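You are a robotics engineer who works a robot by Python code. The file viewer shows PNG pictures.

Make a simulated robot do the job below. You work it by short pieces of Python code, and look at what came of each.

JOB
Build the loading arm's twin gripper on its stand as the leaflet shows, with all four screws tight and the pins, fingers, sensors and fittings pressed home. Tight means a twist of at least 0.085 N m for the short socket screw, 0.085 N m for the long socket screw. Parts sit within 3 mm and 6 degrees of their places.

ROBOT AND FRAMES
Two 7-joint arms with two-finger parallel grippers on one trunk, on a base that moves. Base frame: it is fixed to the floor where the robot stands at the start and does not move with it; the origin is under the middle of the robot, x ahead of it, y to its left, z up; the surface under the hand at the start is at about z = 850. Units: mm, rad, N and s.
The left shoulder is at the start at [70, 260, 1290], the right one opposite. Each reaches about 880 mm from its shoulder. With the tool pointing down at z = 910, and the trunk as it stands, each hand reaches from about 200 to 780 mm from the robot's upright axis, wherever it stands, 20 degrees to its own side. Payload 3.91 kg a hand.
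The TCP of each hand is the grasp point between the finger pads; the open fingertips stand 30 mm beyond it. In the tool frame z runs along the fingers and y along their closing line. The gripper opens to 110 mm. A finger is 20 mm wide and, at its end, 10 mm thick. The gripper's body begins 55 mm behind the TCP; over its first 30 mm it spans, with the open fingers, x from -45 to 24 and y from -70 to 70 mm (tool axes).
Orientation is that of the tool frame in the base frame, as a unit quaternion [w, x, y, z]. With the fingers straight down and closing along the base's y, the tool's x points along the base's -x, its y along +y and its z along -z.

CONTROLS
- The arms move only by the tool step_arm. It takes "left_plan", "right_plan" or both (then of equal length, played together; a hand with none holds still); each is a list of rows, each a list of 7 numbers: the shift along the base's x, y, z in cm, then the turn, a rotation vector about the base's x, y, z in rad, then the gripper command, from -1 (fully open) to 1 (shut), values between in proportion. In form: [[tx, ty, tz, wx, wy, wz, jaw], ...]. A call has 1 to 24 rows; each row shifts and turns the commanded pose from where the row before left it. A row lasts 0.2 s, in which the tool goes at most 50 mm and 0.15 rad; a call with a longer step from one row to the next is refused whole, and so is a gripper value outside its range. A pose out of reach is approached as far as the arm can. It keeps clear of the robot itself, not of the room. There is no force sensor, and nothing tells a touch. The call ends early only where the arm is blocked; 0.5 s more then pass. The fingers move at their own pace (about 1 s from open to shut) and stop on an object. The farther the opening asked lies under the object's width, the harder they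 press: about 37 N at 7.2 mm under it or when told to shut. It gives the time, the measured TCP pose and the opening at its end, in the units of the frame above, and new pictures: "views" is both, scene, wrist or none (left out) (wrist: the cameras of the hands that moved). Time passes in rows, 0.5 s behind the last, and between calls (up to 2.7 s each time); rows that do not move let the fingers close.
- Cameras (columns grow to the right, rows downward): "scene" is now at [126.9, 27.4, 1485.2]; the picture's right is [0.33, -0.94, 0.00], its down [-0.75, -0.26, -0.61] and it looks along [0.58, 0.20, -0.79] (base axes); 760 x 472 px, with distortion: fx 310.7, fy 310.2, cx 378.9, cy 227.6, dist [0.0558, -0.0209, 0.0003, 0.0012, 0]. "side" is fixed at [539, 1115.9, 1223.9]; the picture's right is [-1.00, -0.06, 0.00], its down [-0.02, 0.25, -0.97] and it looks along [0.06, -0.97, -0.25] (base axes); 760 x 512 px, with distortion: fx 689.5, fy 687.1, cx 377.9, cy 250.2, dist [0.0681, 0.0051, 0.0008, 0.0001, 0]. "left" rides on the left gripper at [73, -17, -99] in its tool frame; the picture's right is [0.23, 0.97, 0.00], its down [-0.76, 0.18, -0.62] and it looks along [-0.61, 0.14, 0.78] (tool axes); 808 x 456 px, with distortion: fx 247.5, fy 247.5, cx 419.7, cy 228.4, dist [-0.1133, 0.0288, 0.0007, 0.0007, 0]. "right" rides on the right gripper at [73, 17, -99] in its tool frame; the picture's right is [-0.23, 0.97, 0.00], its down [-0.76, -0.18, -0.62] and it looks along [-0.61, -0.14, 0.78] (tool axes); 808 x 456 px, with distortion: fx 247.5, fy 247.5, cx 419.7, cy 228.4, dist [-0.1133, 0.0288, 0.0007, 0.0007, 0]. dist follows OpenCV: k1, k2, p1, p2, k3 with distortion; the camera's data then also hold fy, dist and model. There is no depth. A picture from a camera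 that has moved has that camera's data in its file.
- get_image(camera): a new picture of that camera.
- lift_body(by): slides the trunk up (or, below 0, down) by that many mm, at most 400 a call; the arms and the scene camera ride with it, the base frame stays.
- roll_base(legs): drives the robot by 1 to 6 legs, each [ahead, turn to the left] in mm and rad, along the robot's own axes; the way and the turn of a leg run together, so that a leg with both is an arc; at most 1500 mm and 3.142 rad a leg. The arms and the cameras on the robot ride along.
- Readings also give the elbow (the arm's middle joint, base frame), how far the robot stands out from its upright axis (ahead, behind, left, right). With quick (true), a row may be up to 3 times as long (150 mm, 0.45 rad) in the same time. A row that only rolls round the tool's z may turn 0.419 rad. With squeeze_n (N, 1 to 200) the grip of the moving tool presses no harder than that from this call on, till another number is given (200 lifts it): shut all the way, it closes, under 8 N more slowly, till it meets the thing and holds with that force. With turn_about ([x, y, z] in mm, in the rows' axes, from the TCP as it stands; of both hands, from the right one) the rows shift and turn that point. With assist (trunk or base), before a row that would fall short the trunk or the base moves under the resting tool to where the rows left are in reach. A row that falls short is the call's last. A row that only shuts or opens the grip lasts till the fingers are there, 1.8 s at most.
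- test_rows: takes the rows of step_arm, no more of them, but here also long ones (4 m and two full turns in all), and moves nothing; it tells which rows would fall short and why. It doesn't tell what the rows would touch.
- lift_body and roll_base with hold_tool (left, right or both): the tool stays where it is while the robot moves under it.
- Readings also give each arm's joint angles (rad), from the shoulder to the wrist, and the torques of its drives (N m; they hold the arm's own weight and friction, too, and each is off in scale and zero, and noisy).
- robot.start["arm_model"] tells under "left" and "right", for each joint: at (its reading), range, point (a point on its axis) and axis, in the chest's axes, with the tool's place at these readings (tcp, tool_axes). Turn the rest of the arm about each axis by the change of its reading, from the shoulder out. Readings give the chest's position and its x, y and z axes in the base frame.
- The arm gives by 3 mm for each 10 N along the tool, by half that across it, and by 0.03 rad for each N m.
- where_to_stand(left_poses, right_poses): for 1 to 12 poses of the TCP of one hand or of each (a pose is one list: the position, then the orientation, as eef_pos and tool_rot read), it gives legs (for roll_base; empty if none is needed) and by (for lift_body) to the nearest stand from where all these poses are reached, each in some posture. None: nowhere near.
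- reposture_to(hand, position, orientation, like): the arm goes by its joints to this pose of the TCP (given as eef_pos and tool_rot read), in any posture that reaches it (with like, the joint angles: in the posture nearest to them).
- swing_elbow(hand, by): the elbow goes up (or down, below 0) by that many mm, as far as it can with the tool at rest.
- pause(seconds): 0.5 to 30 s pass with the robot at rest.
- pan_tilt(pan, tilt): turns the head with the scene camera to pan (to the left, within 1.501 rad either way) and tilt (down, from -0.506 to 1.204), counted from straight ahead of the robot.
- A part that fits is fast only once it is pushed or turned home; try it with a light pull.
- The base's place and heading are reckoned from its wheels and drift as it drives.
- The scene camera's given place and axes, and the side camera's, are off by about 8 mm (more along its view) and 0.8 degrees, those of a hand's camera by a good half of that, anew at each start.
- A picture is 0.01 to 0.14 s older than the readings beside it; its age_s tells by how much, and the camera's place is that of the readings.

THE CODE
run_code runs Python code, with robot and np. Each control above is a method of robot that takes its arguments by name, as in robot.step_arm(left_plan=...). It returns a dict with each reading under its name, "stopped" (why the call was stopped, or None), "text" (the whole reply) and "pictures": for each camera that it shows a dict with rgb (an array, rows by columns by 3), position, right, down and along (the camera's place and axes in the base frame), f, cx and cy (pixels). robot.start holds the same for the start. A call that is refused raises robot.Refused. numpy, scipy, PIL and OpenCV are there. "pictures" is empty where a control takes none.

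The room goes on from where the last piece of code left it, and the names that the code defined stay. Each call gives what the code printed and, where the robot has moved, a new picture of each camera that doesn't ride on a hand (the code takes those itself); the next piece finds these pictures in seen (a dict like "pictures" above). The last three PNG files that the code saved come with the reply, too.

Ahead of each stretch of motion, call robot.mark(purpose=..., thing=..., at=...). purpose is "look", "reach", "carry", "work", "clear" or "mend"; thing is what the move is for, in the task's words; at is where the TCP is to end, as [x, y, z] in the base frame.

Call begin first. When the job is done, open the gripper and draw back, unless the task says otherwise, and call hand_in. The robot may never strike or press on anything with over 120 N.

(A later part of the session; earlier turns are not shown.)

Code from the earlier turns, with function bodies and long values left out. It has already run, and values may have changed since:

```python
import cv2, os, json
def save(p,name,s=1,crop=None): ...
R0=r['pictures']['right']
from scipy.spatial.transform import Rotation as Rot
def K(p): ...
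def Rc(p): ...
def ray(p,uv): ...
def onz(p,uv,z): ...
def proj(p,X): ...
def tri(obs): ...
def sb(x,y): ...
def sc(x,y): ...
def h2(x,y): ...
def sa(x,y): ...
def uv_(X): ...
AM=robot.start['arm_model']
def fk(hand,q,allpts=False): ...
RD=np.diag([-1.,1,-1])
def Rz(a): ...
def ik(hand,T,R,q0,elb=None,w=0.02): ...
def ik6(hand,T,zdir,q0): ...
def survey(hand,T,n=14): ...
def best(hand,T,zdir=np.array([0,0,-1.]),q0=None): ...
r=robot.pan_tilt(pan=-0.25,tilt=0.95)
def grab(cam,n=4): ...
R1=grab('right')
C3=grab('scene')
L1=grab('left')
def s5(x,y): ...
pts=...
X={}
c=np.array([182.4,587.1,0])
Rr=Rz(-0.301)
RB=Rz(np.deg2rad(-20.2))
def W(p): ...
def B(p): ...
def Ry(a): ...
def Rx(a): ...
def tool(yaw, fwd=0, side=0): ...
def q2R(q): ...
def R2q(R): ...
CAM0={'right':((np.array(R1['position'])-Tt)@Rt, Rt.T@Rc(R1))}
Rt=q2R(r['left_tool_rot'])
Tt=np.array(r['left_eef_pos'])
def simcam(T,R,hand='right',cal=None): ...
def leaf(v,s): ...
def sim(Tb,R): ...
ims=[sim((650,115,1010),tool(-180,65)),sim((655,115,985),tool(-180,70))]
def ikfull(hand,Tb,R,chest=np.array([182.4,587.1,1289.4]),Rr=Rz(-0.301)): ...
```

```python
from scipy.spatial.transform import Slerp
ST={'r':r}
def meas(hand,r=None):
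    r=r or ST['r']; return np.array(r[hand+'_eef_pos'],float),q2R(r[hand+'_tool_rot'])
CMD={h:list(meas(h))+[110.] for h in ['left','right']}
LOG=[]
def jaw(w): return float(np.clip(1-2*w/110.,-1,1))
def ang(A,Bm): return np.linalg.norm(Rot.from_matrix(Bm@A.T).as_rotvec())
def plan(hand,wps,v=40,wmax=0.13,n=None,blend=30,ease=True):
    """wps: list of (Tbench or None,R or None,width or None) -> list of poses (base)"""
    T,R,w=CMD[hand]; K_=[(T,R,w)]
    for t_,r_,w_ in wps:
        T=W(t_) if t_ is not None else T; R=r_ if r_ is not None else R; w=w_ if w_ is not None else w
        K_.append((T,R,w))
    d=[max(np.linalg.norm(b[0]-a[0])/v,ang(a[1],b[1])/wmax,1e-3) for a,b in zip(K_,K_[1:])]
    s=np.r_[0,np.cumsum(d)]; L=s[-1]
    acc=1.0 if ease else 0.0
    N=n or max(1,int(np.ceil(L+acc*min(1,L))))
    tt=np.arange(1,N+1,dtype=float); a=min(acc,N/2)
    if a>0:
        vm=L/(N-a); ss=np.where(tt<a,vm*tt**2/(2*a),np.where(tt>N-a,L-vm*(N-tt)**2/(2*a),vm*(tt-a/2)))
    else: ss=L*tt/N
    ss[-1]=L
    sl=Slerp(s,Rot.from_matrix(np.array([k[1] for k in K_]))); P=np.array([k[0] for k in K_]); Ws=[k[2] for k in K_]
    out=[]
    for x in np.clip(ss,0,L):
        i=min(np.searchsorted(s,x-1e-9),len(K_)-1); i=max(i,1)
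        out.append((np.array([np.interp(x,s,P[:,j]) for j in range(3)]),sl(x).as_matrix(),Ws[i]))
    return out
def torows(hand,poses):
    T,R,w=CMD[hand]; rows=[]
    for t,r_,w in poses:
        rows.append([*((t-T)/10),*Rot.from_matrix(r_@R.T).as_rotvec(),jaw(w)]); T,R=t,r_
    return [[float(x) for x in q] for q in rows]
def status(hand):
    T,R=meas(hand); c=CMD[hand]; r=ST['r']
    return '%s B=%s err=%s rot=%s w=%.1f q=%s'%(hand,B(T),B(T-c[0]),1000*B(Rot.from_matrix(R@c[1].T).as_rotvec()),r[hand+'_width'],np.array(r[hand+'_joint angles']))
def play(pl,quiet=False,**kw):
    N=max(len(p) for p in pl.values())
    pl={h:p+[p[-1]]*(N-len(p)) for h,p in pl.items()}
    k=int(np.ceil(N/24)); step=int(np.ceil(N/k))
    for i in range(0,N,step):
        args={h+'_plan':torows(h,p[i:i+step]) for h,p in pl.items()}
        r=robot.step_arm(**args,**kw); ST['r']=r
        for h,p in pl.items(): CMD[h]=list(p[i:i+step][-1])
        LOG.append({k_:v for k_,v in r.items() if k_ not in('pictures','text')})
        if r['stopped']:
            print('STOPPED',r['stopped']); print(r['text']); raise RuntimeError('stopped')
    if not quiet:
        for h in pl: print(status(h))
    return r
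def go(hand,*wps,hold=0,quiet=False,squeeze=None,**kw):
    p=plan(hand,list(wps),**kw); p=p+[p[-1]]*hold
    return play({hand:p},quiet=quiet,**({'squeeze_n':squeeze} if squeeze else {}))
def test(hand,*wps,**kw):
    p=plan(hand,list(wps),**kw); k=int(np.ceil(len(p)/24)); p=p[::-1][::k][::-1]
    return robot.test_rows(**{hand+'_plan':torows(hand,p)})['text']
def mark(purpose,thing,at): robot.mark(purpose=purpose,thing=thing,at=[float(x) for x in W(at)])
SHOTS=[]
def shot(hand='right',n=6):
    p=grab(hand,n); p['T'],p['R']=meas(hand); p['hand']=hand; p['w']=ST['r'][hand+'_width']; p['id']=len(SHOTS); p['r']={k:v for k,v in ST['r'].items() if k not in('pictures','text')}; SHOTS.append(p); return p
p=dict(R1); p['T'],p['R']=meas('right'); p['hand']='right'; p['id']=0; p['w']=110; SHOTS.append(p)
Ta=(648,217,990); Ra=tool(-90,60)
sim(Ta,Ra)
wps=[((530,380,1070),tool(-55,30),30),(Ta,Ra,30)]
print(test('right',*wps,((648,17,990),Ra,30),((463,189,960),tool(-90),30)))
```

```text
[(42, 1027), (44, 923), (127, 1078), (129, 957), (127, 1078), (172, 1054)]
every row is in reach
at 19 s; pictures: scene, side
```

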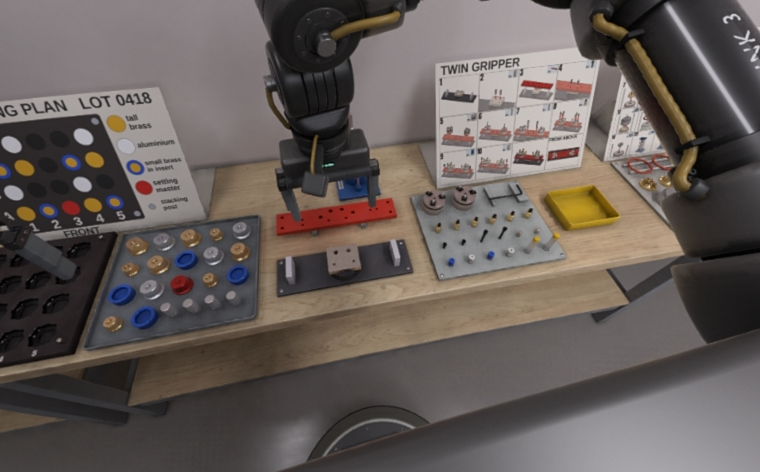

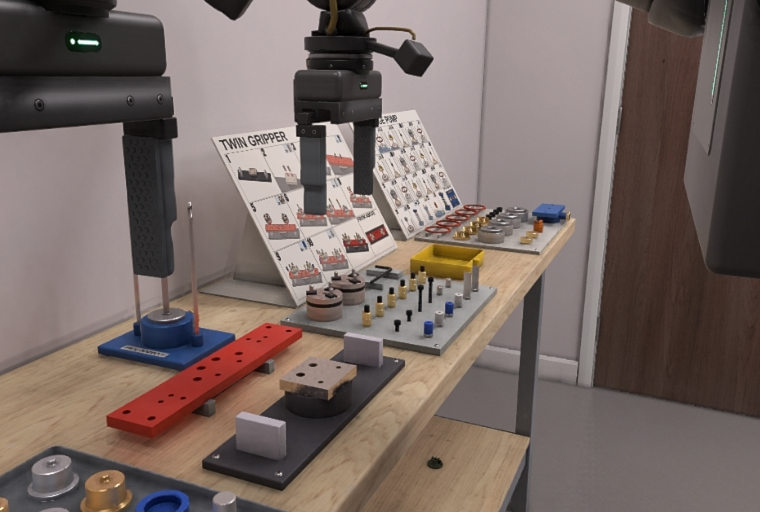

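```python
mark('look','the leaflet',Ta)
go('right',*wps)
A1=shot(n=10)
def rect(p,v0,v1,s0,s1,sc_=5):
    vs=np.arange(v0,v1,-1/sc_); ss=np.arange(s0,s1,-1/sc_); Vv,Ss=np.meshgrid(vs,ss)
    Xb=np.stack([655+0.485*Ss,Vv,852+0.875*Ss],-1).reshape(-1,3)@RB.T
    uv=fproj(p,Xb).reshape(*Vv.shape,2).astype(np.float32)
    return cv2.remap(p['rgb'],uv[...,0],uv[...,1],cv2.INTER_LANCZOS4)
def fproj(p,X):
    c=(np.asarray(X,float)-np.array(p['position']))@Rc(p); x=c[...,0]/c[...,2]; y=c[...,1]/c[...,2]
    k1,k2,p1,p2,k3=p['dist']; r2=x*x+y*y; g=1+k1*r2+k2*r2*r2
    return np.stack([p['f']*(x*g+2*p1*x*y+p2*(r2+2*x*x))+p['cx'],p.get('fy',p['f'])*(y*g+p1*(r2+2*y*y)+2*p2*x*y)+p['cy']],-1)
save(A1,'a.png',2); save(rect(A1,325,100,280,0,6),'b.png')
```

```text
right B=[647.69 215.61 990.3 ] err=[-0.31 -1.39  0.3 ] rot=[ 3.18  2.16 -3.28] w=30.2 q=[ 1.46  1.06 -2.04  1.72 -0.01 -0.67 -2.88]
at 22 s; pictures: scene, side, a.png, b.png
```

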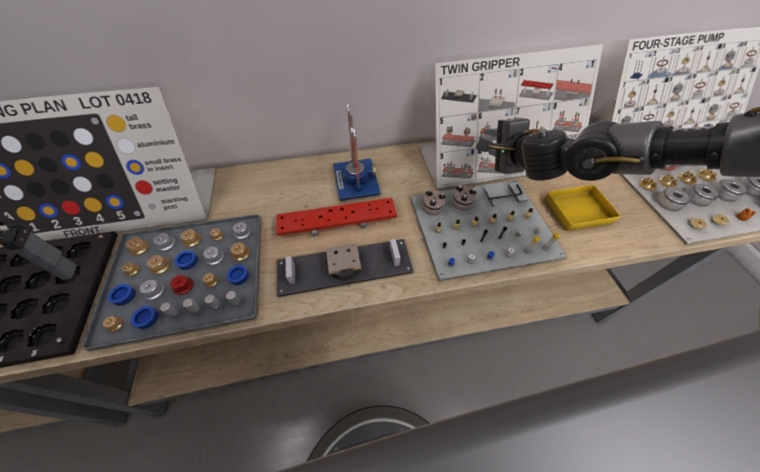

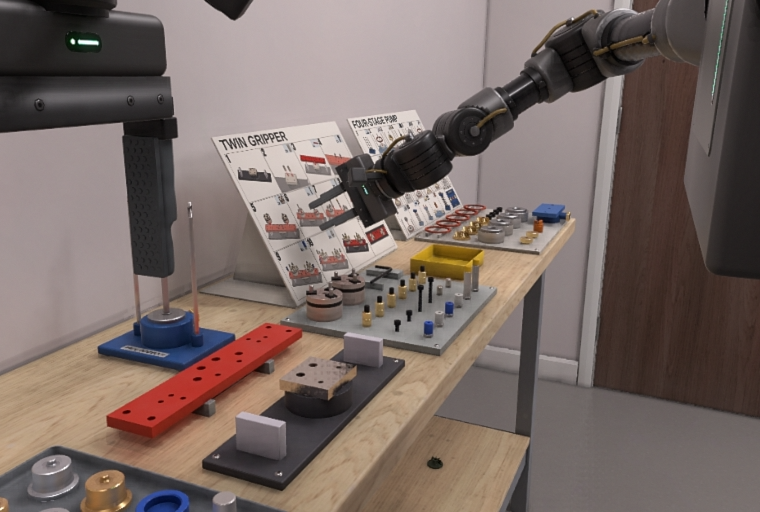

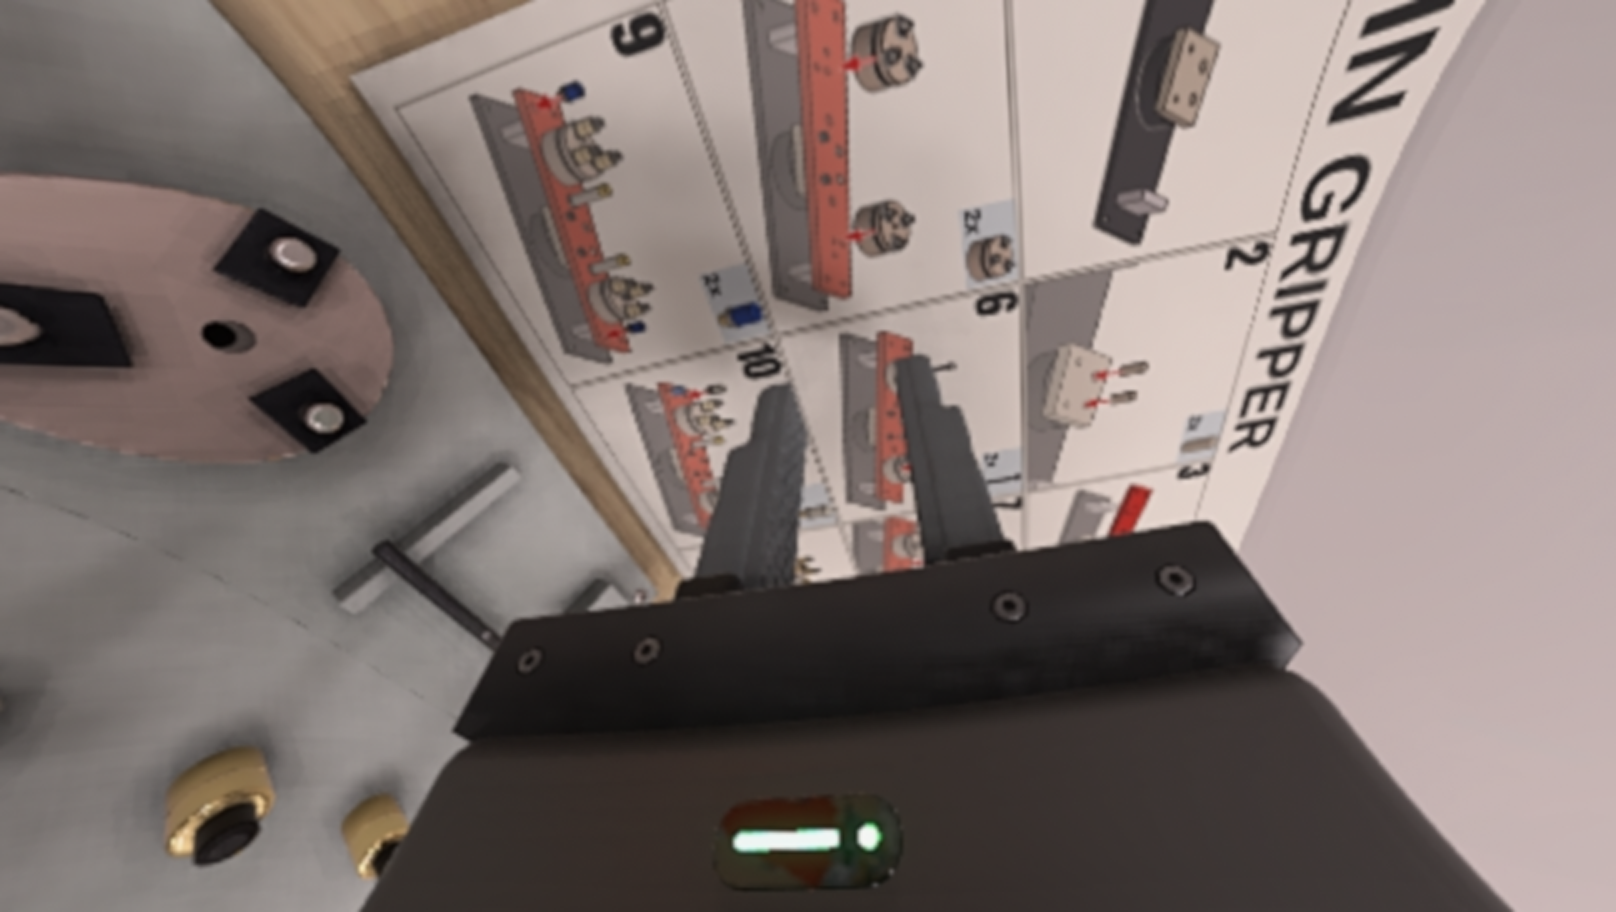

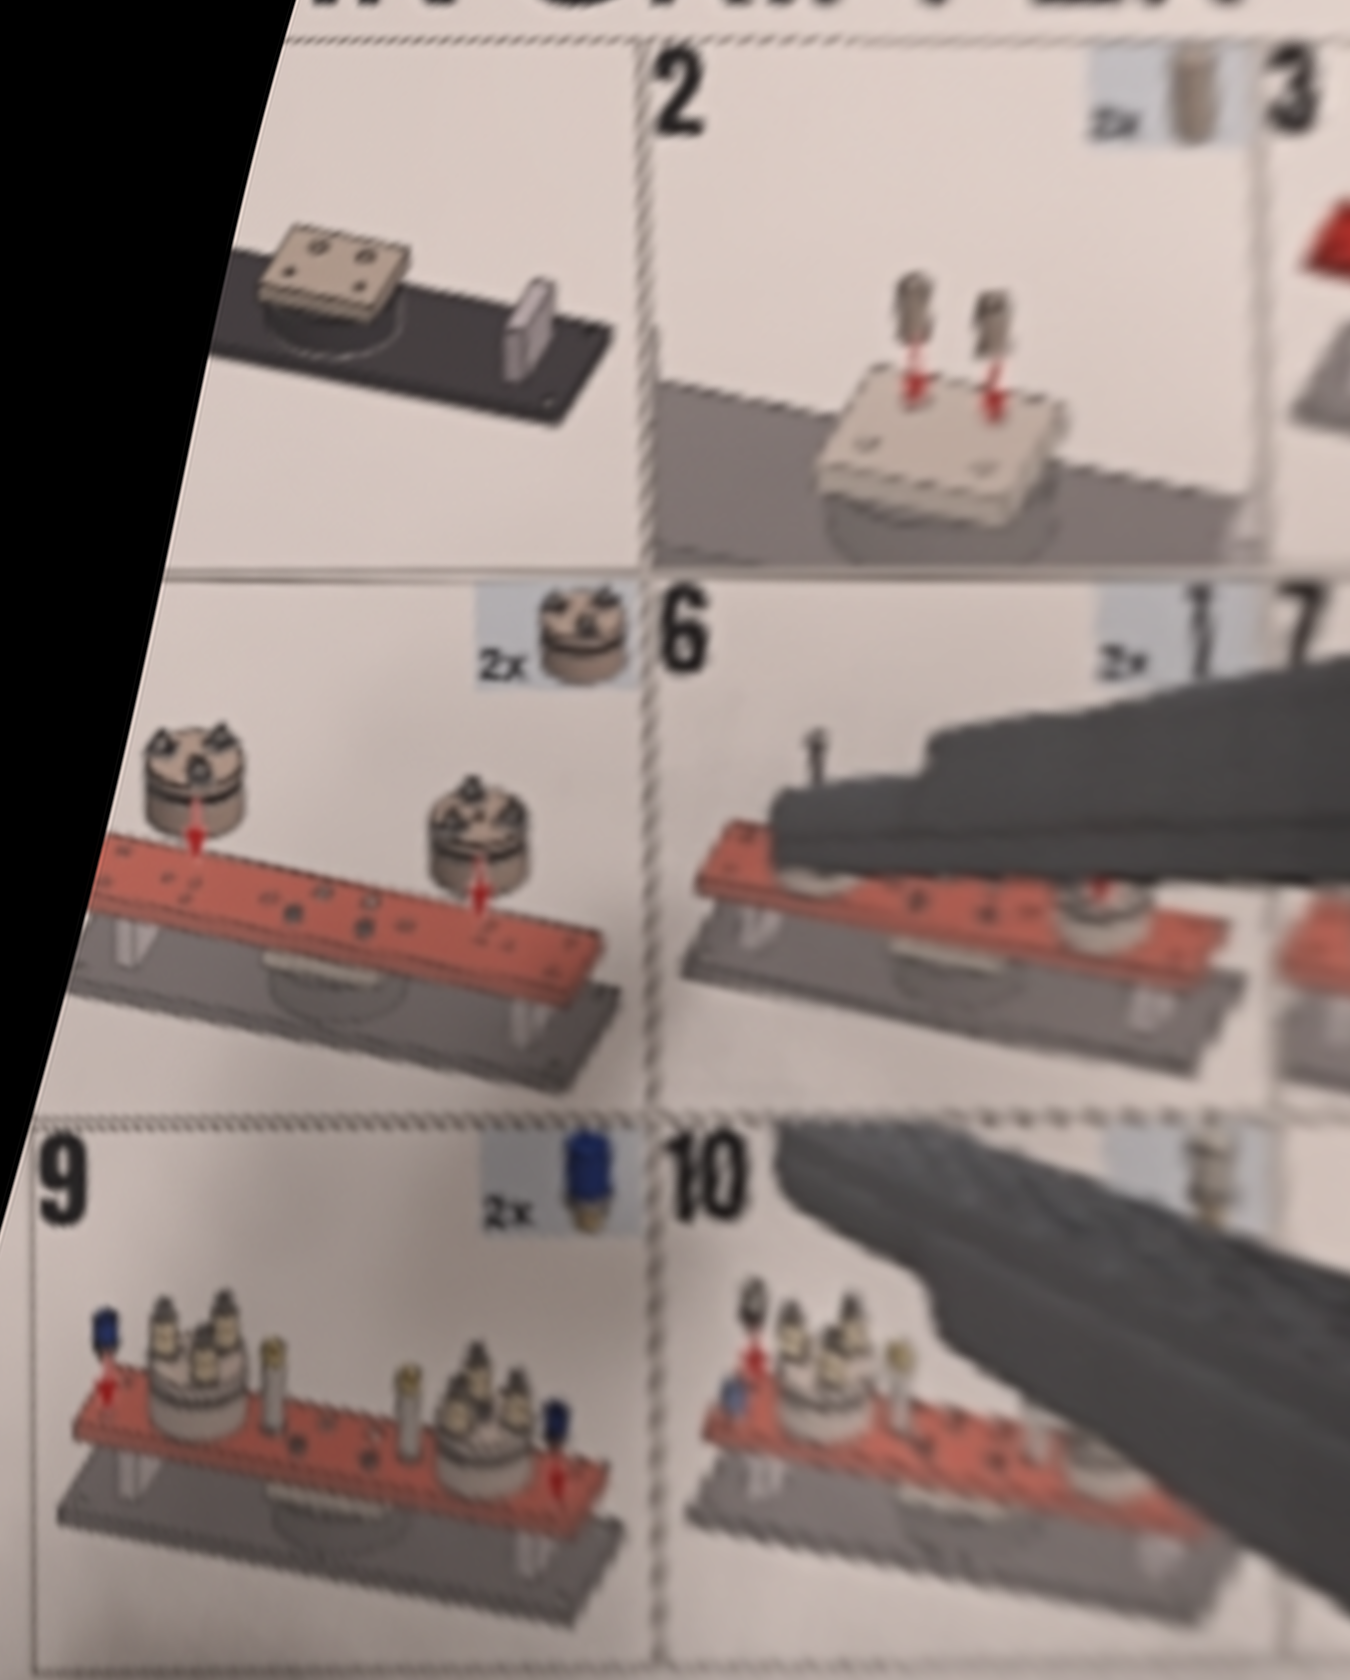

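```python
Tb_=(648,-45,990)
print(test('right',(Tb_,Ra,30),((500,150,1000),tool(-90,10),30)))
mark('look','the leaflet',Tb_)
go('right',(Tb_,Ra,30))
A2=shot(n=10)
save(A2,'a.png',2); save(rect(A2,85,-100,200,0,8),'b.png')
```

```text
every row is in reach
right B=[648.19 -46.97 992.9 ] err=[ 0.19 -1.97  2.9 ] rot=[ 4.03  0.35 -1.47] w=30.2 q=[ 1.39  1.2  -2.04  1.07  0.1   0.12 -2.93]
at 24 s; pictures: scene, side, a.png, b.png
```

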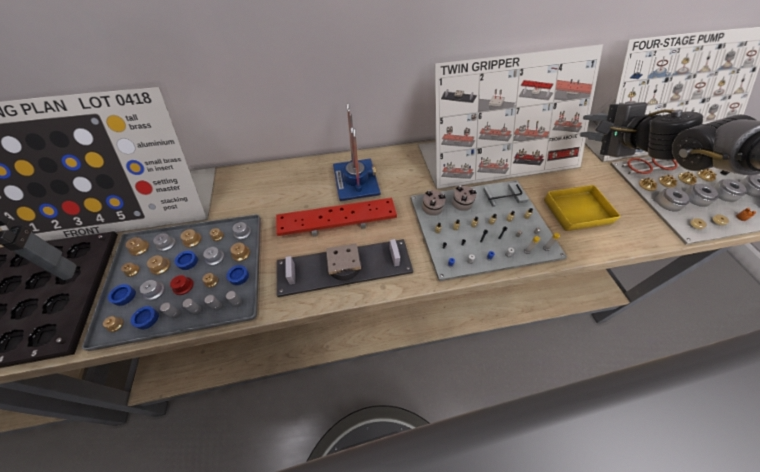

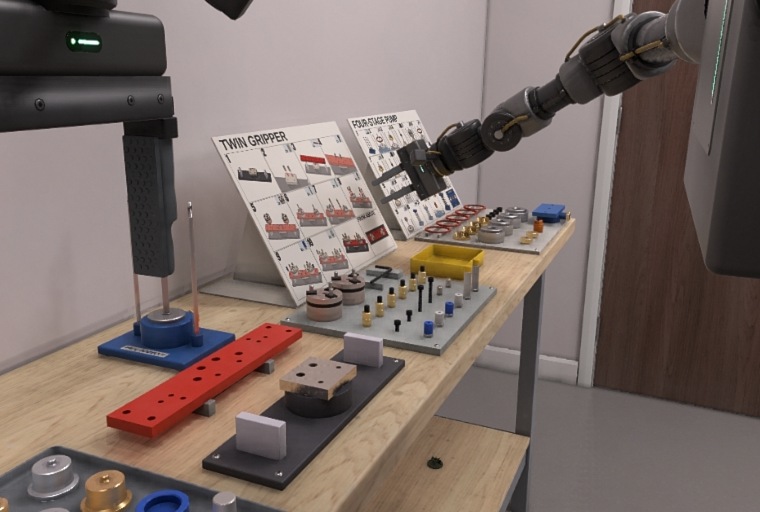

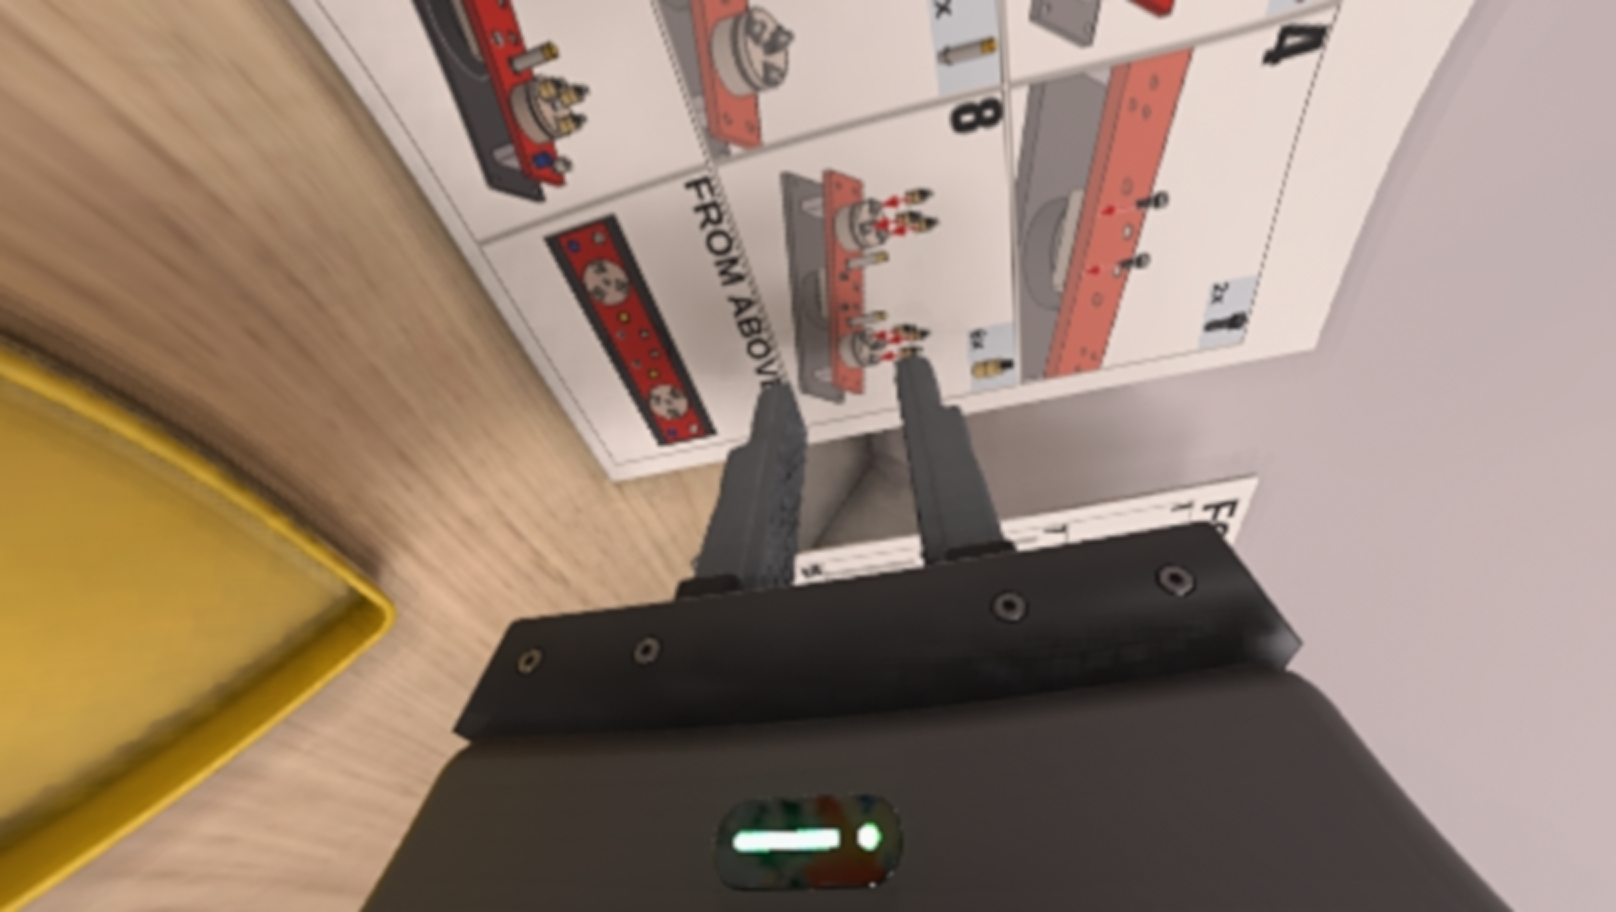

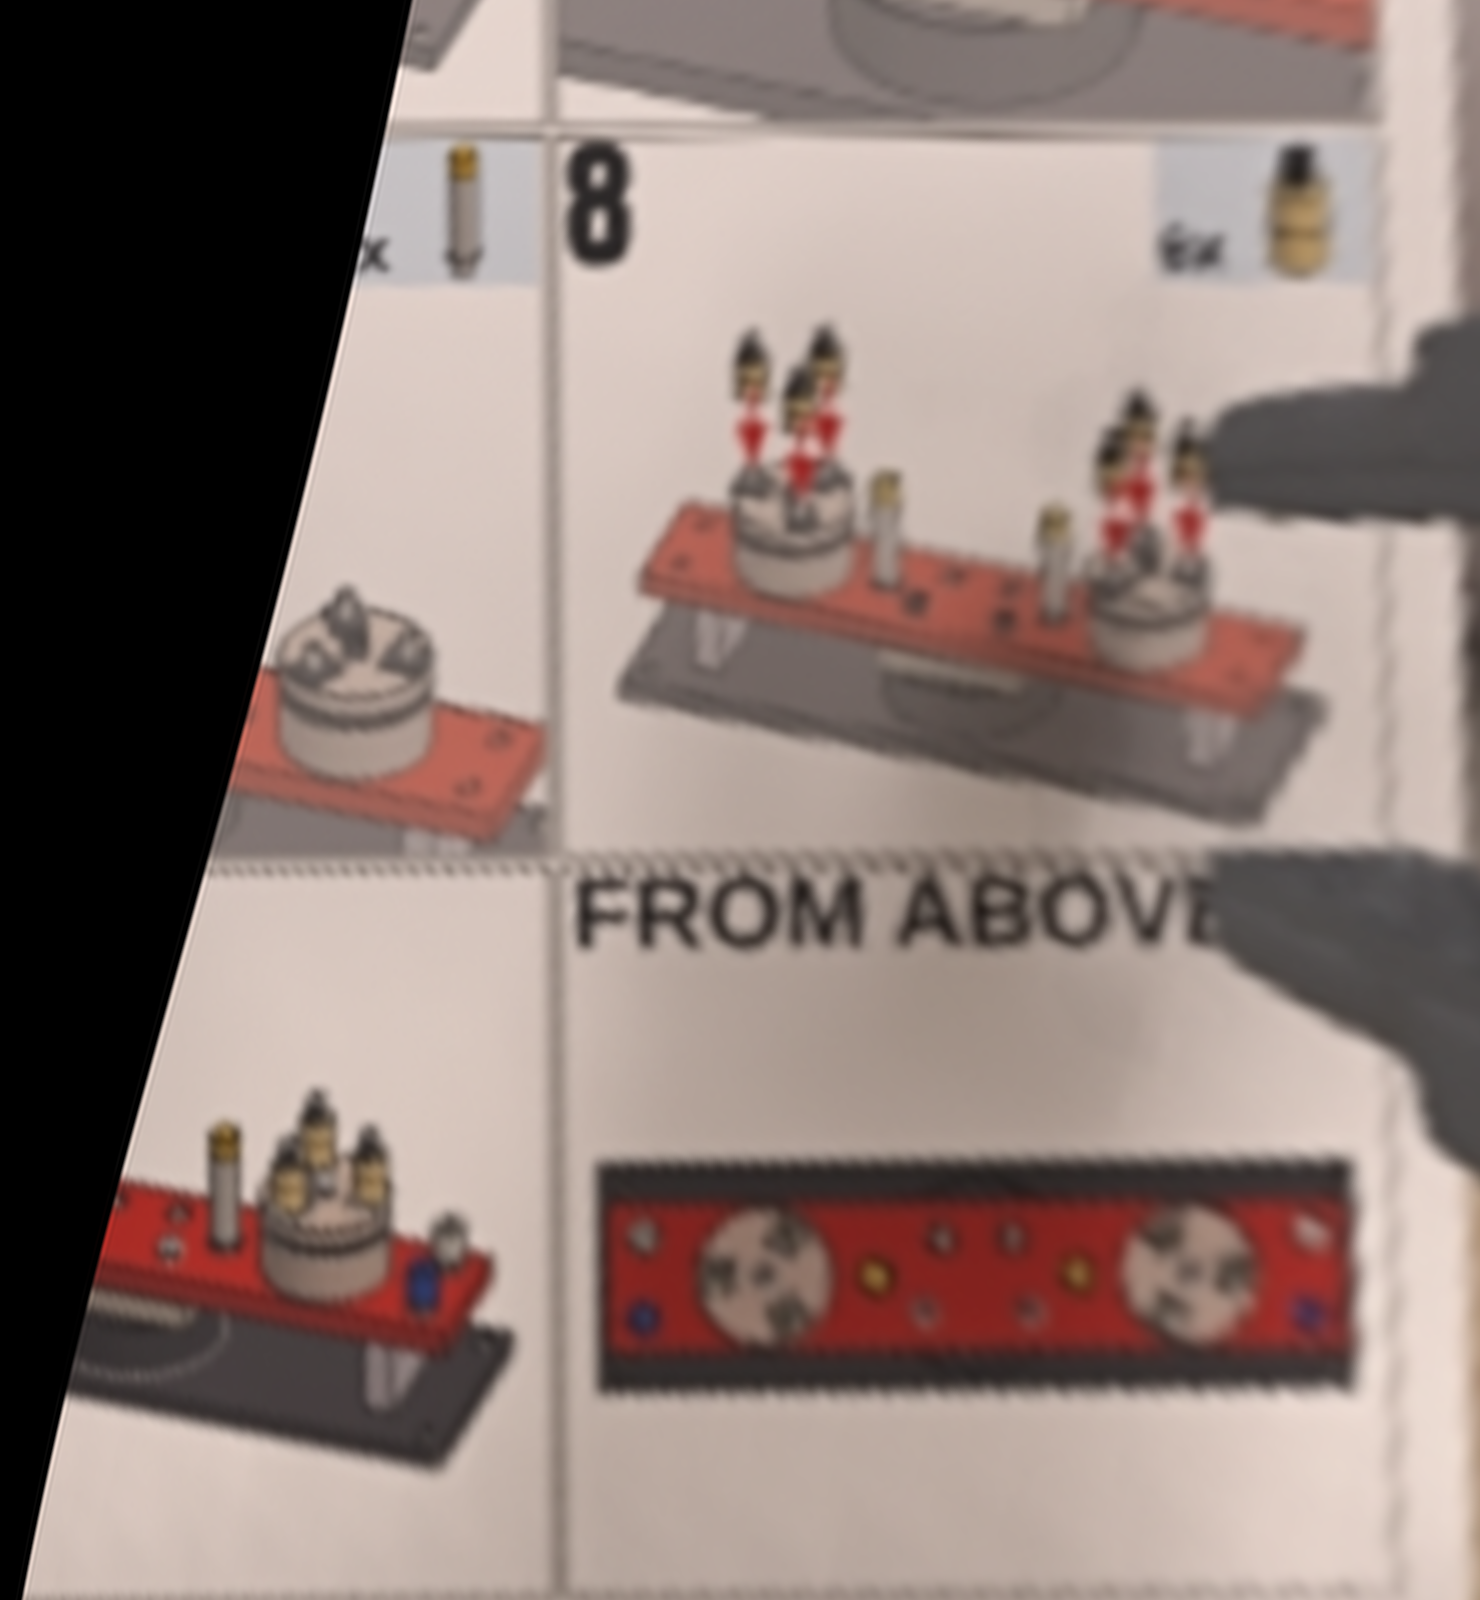

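```python
for p in SHOTS: print((np.array(p['position'])-p['T'])@p['R'], Rot.from_matrix((p['R'].T@Rc(p))@CAM0['right'][1].T).as_rotvec()*1000)
print((np.array(R0['position'])-np.array(robot.start['right_eef_pos']))@q2R(robot.start['right_tool_rot']))
for i in range(3):
    g=robot.get_image(camera='right'); p=g['pictures']['right']; print(p['position'],p['along']*1000,p['right']*1000,p['age_s'])
print(A2['position'],ST['r']['right_eef_pos'],ST['r']['right_tool_rot'])
for l in LOG: print(l['chest position'],l['chest axes'],l['robot x, y, heading'])
for p in SHOTS[1:]:
    r_=p['r']; t,Rf=fk('right',r_['right_joint angles']); C=np.array(r_['chest axes']).T
    print(B(C@t+np.array(r_['chest position'])-p['T']),1000*Rot.from_matrix(C@Rf@p['R'].T).as_rotvec())
print(ST['r']['text'])
```

```text
[  72.78   16.8  -100.3 ] [0. 0. 0.]
[ 72.07  19.15 -98.85] [-2.34  1.74 -2.45]
[ 73.04  17.62 -99.24] [-1.73  1.53 -2.38]
[ 72.87  16.65 -99.4 ]
[ 545.  -172.9 1058.1] [ 359.8 -777.4 -515.9] [ 376.9 -384.6  842.6] 0.05
[ 545.  -172.9 1058.1] [ 359.8 -777.4 -515.9] [ 376.9 -384.6  842.6] 0.05
[ 545.  -172.9 1058.1] [ 359.8 -777.4 -515.9] [ 376.9 -384.6  842.6] 0.05
[ 545.  -172.9 1058.1] [592.1, -267.9, 992.9] [0.409, 0.711, 0.494, 0.287]
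[181.8, 587.5, 1290.2] [[0.955, -0.2965, -0.0001], [0.2965, 0.955, -0.0002], [0.0001, 0.0001, 1.0]] [181.1, 587.3, -0.298]
[181.9, 587.2, 1290.6] [[0.955, -0.2965, -0.0002], [0.2965, 0.955, 0.0], [0.0002, -0.0001, 1.0]] [181.1, 587.3, -0.298]
[-0.87 -0.87  1.59] [-0.59 -2.85  0.53]
[-0.52  1.18  0.94] [-0.79 -1.54  1.51]
clock: 24.4
left_eef_pos: [691.1, 827.0, 1142.9]
left_tool_rot: [-0.001, 0.149, 0.989, 0.001]
left_width: 110.3
left_joint angles: [-0.614, 2.297, 0.618, 2.208, -1.107, 0.375, 2.73]
left_joint torques: [15.07, 9.83, 6.65, -3.54, 0.1, -0.33, -0.04]
left_elbow: [572.5, 1022.2, 1488.9]
right_eef_pos: [592.1, -267.9, 992.9]
right_tool_rot: [0.409, 0.711, 0.494, 0.287]
right_width: 30.2
right_joint angles: [1.388, 1.204, -2.044, 1.066, 0.098, 0.115, -2.932]
right_joint torques: [15.29, 4.55, 8.83, -1.77, 1.87, -0.3, -0.12]
right_elbow: [219.8, -56.6, 1247.2]
right joints allow a turn about the tool's z of: [6.283, -0.175]
trunk travel left (down, up): [-800.0, 140.0]
robot x, y, heading: [181.1, 587.3, -0.298]
stands out: [684.0, 284.0, 612.0, 737.0]
chest position: [181.9, 587.2, 1290.6]
chest axes: [[0.955, -0.2965, -0.0002], [0.2965, 0.955, 0.0], [0.0002, -0.0001, 1.0]]
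head pan, tilt: [-0.251, 0.951]
at 24 s; pictures: none, as the robot has not moved
```

```python
def mount(hand):
    s=1 if hand=='right' else -1
    ph=np.arctan2(0.2272,0.9739); t=np.array([75*np.cos(ph),s*75*np.sin(ph),-99.4])
    rad=np.array([np.cos(ph),s*np.sin(ph),0]); al=-0.6234*rad+np.array([0,0,0.7819]); al/=np.linalg.norm(al)
    ri=np.array([-rad[1],rad[0],0]); dn=np.cross(al,ri)
    return t,np.array([ri,dn,al]).T
NOM={h:mount(h) for h in ['left','right']}
print(NOM)
def settle(p):
    t,rc=NOM[p['hand']]; p['R']=Rc(p)@rc.T; p['T']=np.array(p['position'])-p['R']@t
    p['Tb']=B(p['T']); p['Rb']=RB.T@p['R']
for p in SHOTS: settle(p); print(p['Tb'])
def shot(hand='right',n=6,quiet=False):
    p=grab(hand,n); p['hand']=hand; settle(p); p['w']=ST['r'][hand+'_width']; p['id']=len(SHOTS); p['r']={k:v for k,v in ST['r'].items() if k not in('pictures','text')}; p['cmd']=[np.copy(x) for x in CMD[hand]]; SHOTS.append(p)
    if not quiet: print('shot',p['id'],hand,p['Tb'],'err',B(p['T']-CMD[hand][0]),'rot',1000*B(Rot.from_matrix(p['R']@CMD[hand][1].T).as_rotvec()))
    return p
RW=tool(-90)
mark('reach','first dowel pin',(463,189,900))
go('right',((540,90,1020),tool(-90,25),24),((463,189,990),RW,24))
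p=shot(); save(p,'a.png',2)
```

```text
{'left': (array([ 73.04, -17.04, -99.4 ]), array([[ 0.23, -0.76, -0.61],
       [ 0.97,  0.18,  0.14],
       [ 0.  , -0.62,  0.78]])), 'right': (array([ 73.04,  17.04, -99.4 ]), array([[-0.23, -0.76, -0.61],
       [ 0.97, -0.18, -0.14],
       [ 0.  , -0.62,  0.78]]))}
[ 426.01  611.46 1119.27]
[649.38 214.72 991.94]
[648.72 -46.9  993.37]
right B=[463.   187.61 991.6 ] err=[-0.   -1.39  1.6 ] rot=[ 2.78  0.5  -2.85] w=24.2 q=[ 1.83  1.03 -2.11  1.81 -1.24  0.06 -2.34]
shot 3 right [463.29 186.63 991.2 ] err [ 0.29 -2.37  1.2 ] rot [ 0.67  2.63 -2.04]
at 27 s; pictures: scene, side, a.png
```

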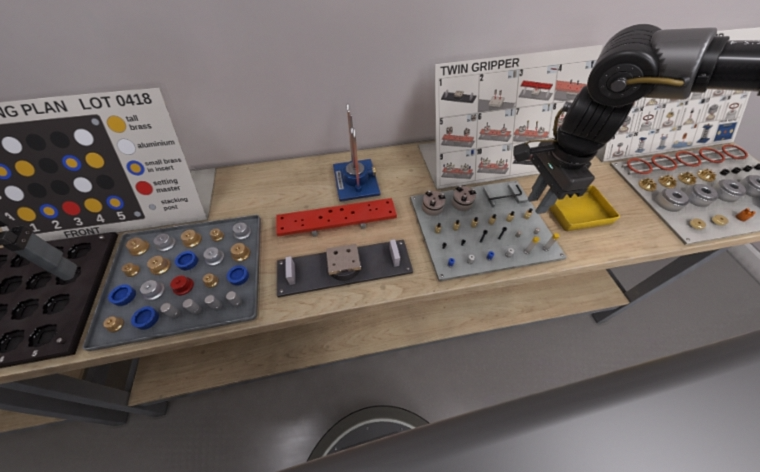

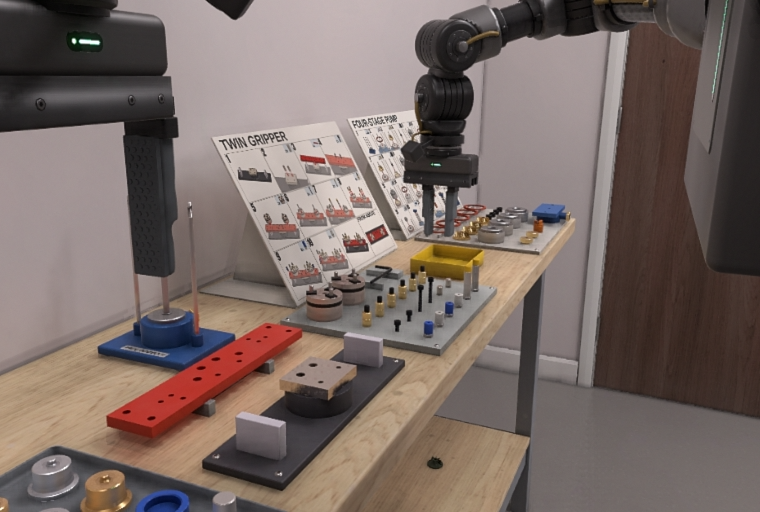

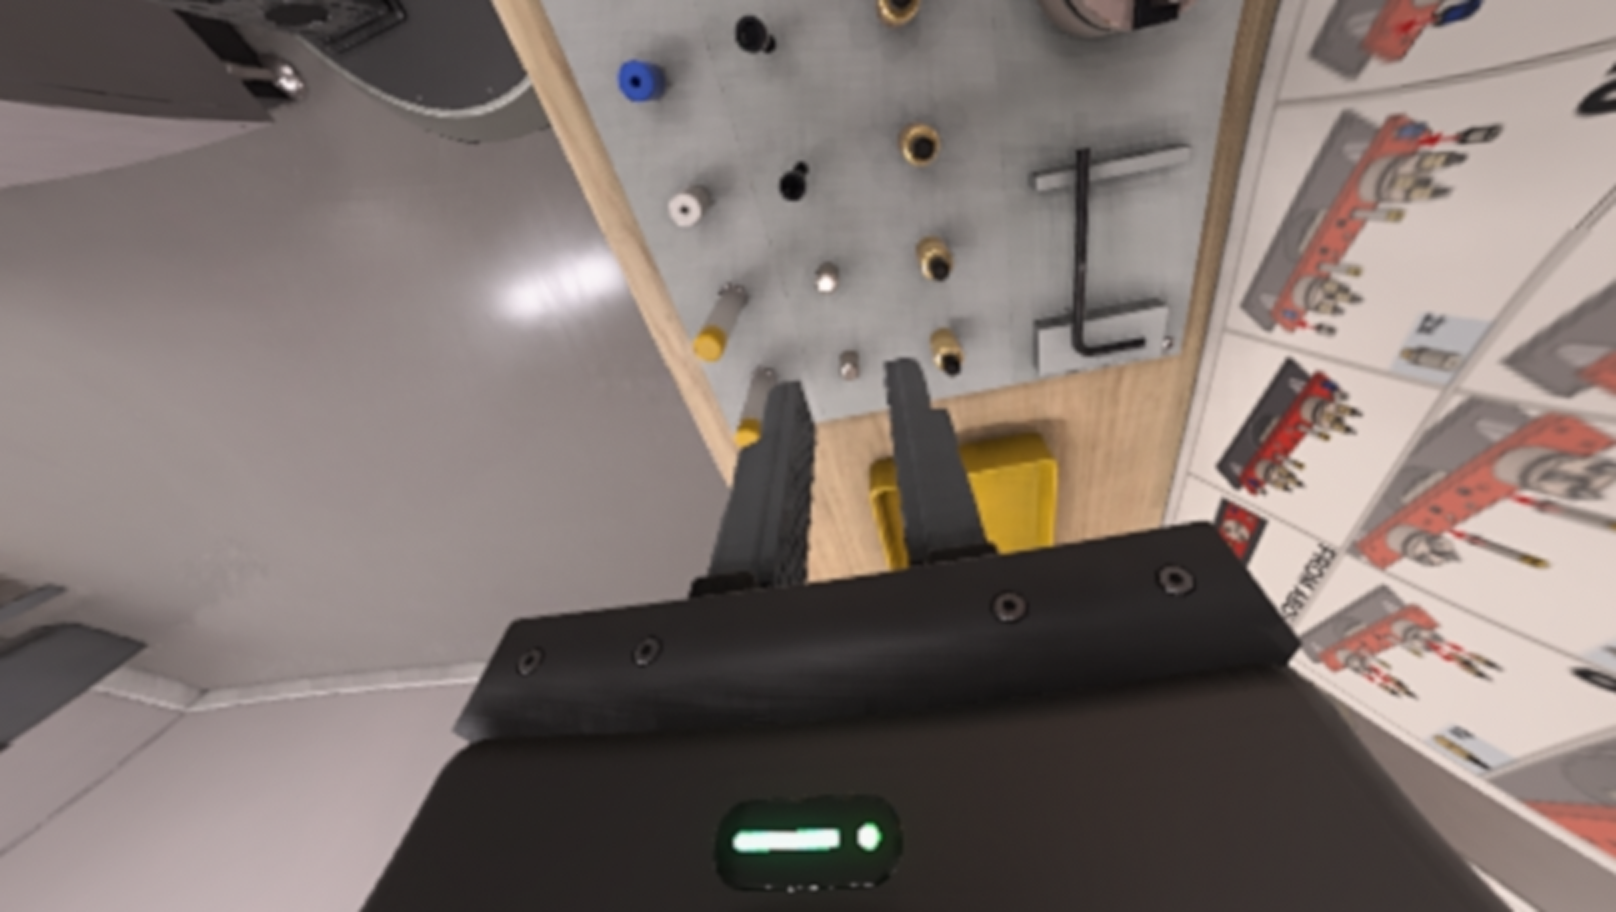

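```python
from scipy.ndimage import map_coordinates, gaussian_filter
CAL={h:dict(dt=np.zeros(3),dr=np.zeros(3)) for h in NOM}
def cam(p,cal=None):
    """camera in bench coords, with calibrated mount"""
    c=(cal or CAL)[p['hand']]; t,rc=NOM[p['hand']]
    M=p['Rb']@Rot.from_rotvec(c['dr']).as_matrix()@rc
    return dict(position=p['Tb']+p['Rb']@(t+c['dt']),right=M[:,0],down=M[:,1],along=M[:,2],f=p['f']*c.get('fs',1),fy=p['fy']*c.get('fs',1),cx=p['cx']+c.get('dcx',0),cy=p['cy']+c.get('dcy',0),dist=p['dist'],rgb=p['rgb'])
def ortho(c,ctr,half,sc_=8,grid=10,marks=(),gain=1):
    """top view, +u up, +v left"""
    hu,hv=(half,half) if np.isscalar(half) else half
    us=ctr[0]+hu-(np.arange(int(2*hu*sc_))+.5)/sc_; vs=ctr[1]+hv-(np.arange(int(2*hv*sc_))+.5)/sc_
    Vv,Uu=np.meshgrid(vs,us); uv=fproj(c,np.stack([Uu,Vv,np.full_like(Uu,ctr[2])],-1)).astype(np.float32)
    im=cv2.remap(c['rgb'],uv[...,0],uv[...,1],cv2.INTER_CUBIC)
    if gain!=1: im=(255*(im/255.)**(1/gain)).astype(np.uint8)
    px=lambda u,v:((ctr[1]+hv-v)*sc_-.5,(ctr[0]+hu-u)*sc_-.5)
    if grid:
        for u in np.arange(np.ceil((ctr[0]-hu)/grid)*grid,ctr[0]+hu,grid):
            y=int(round(px(u,0)[1])); cv2.line(im,(0,y),(8,y),(0,255,0),1); cv2.putText(im,'%d'%u,(10,y+4),0,.4,(0,255,0),1)
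            for v in np.arange(np.ceil((ctr[1]-hv)/grid)*grid,ctr[1]+hv,grid): cv2.circle(im,(int(round(px(u,v)[0])),y),1,(0,255,0),-1)
        for v in np.arange(np.ceil((ctr[1]-hv)/grid)*grid,ctr[1]+hv,grid):
            x=int(round(px(0,v)[0])); cv2.line(im,(x,0),(x,8),(0,255,0),1); cv2.putText(im,'%d'%v,(x-12,20),0,.4,(0,255,0),1)
    for m in marks:
        x,y=px(m[0],m[1]); cv2.circle(im,(int(x*16),int(y*16)),int(m[2]*sc_*16),(0,255,255),1,cv2.LINE_AA,4)
    return im
save(ortho(cam(p),(500,205,874),(125,95),6),'a.png')
```

```text
at 27 s; pictures: a.png
```

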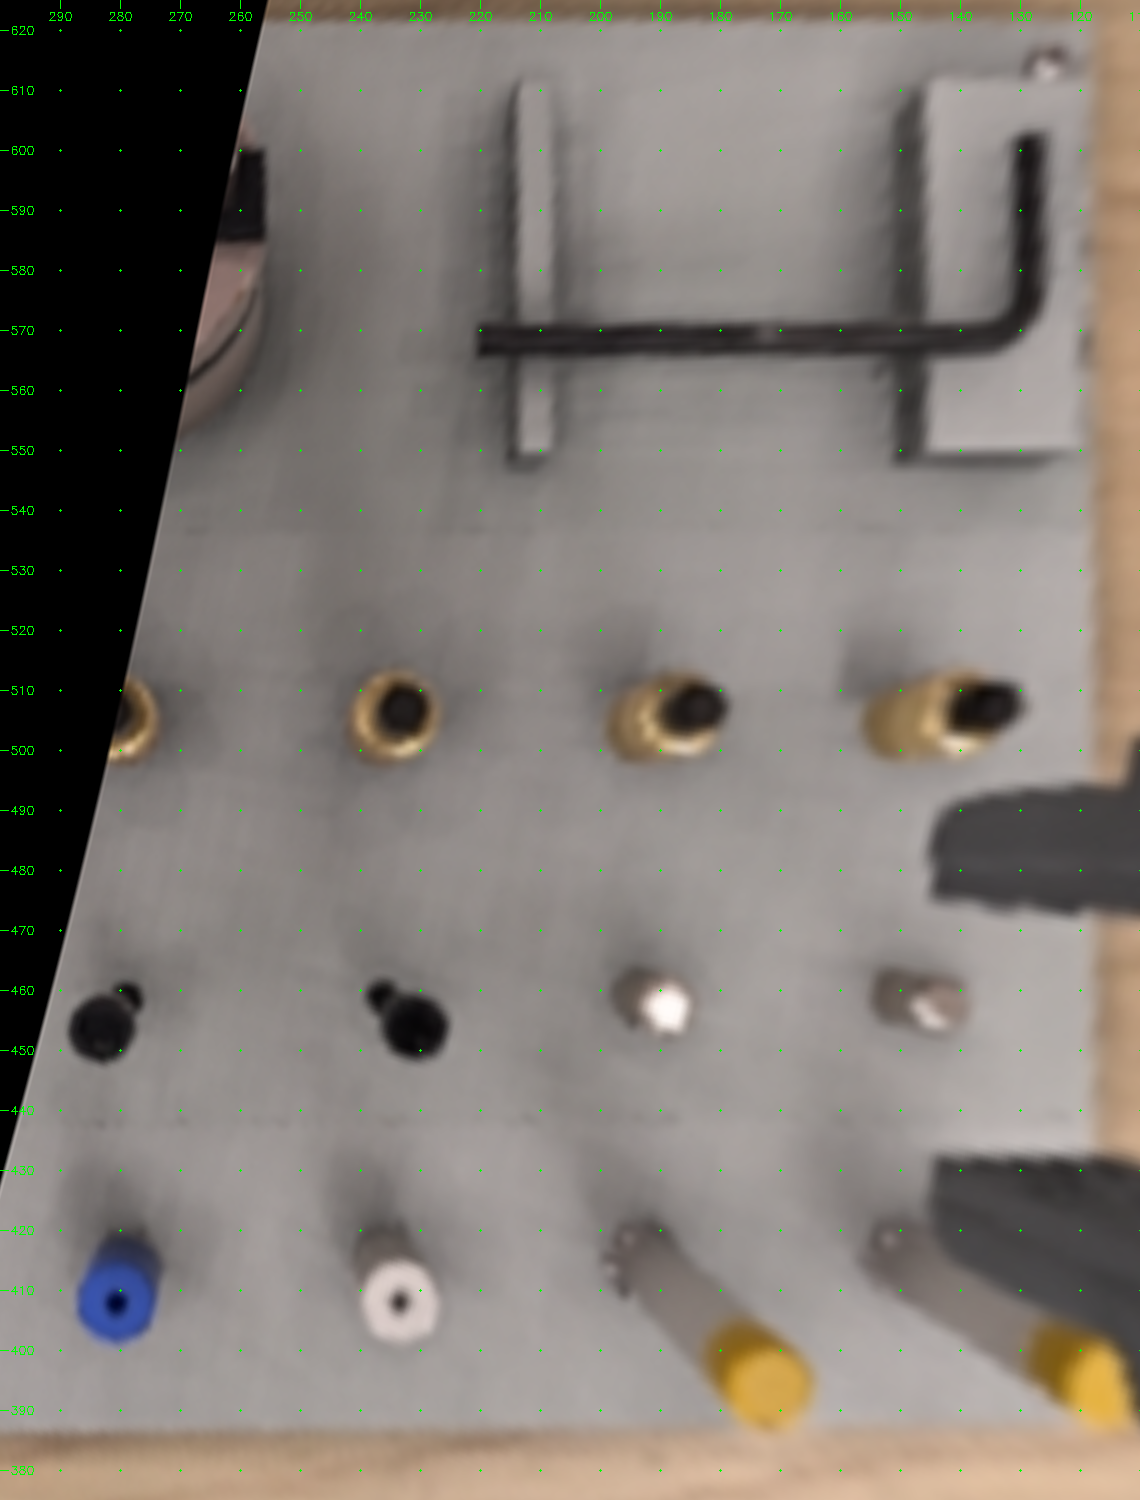

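```python
def rebase(p):
    CMD[p['hand']][0]=p['T'].copy(); CMD[p['hand']][1]=p['R'].copy()
rebase(p)
go('right',((458.5,189,930),RW,24),v=30)
p=shot(); save(p,'a.png',2); save(ortho(cam(p),(480,205,874),(90,70),8),'b.png')
```

```text
right B=[458.85 189.6  928.8 ] err=[ 0.35  0.6  -1.2 ] rot=[ 0.5  -2.78 -1.21] w=24.2 q=[ 1.68  1.01 -2.12  1.76 -1.11 -0.03 -2.36]
shot 4 right [458.85 189.66 928.12] err [ 0.35  0.66 -1.88] rot [-0.89 -2.77 -0.01]
at 28 s; pictures: scene, side, a.png, b.png
```

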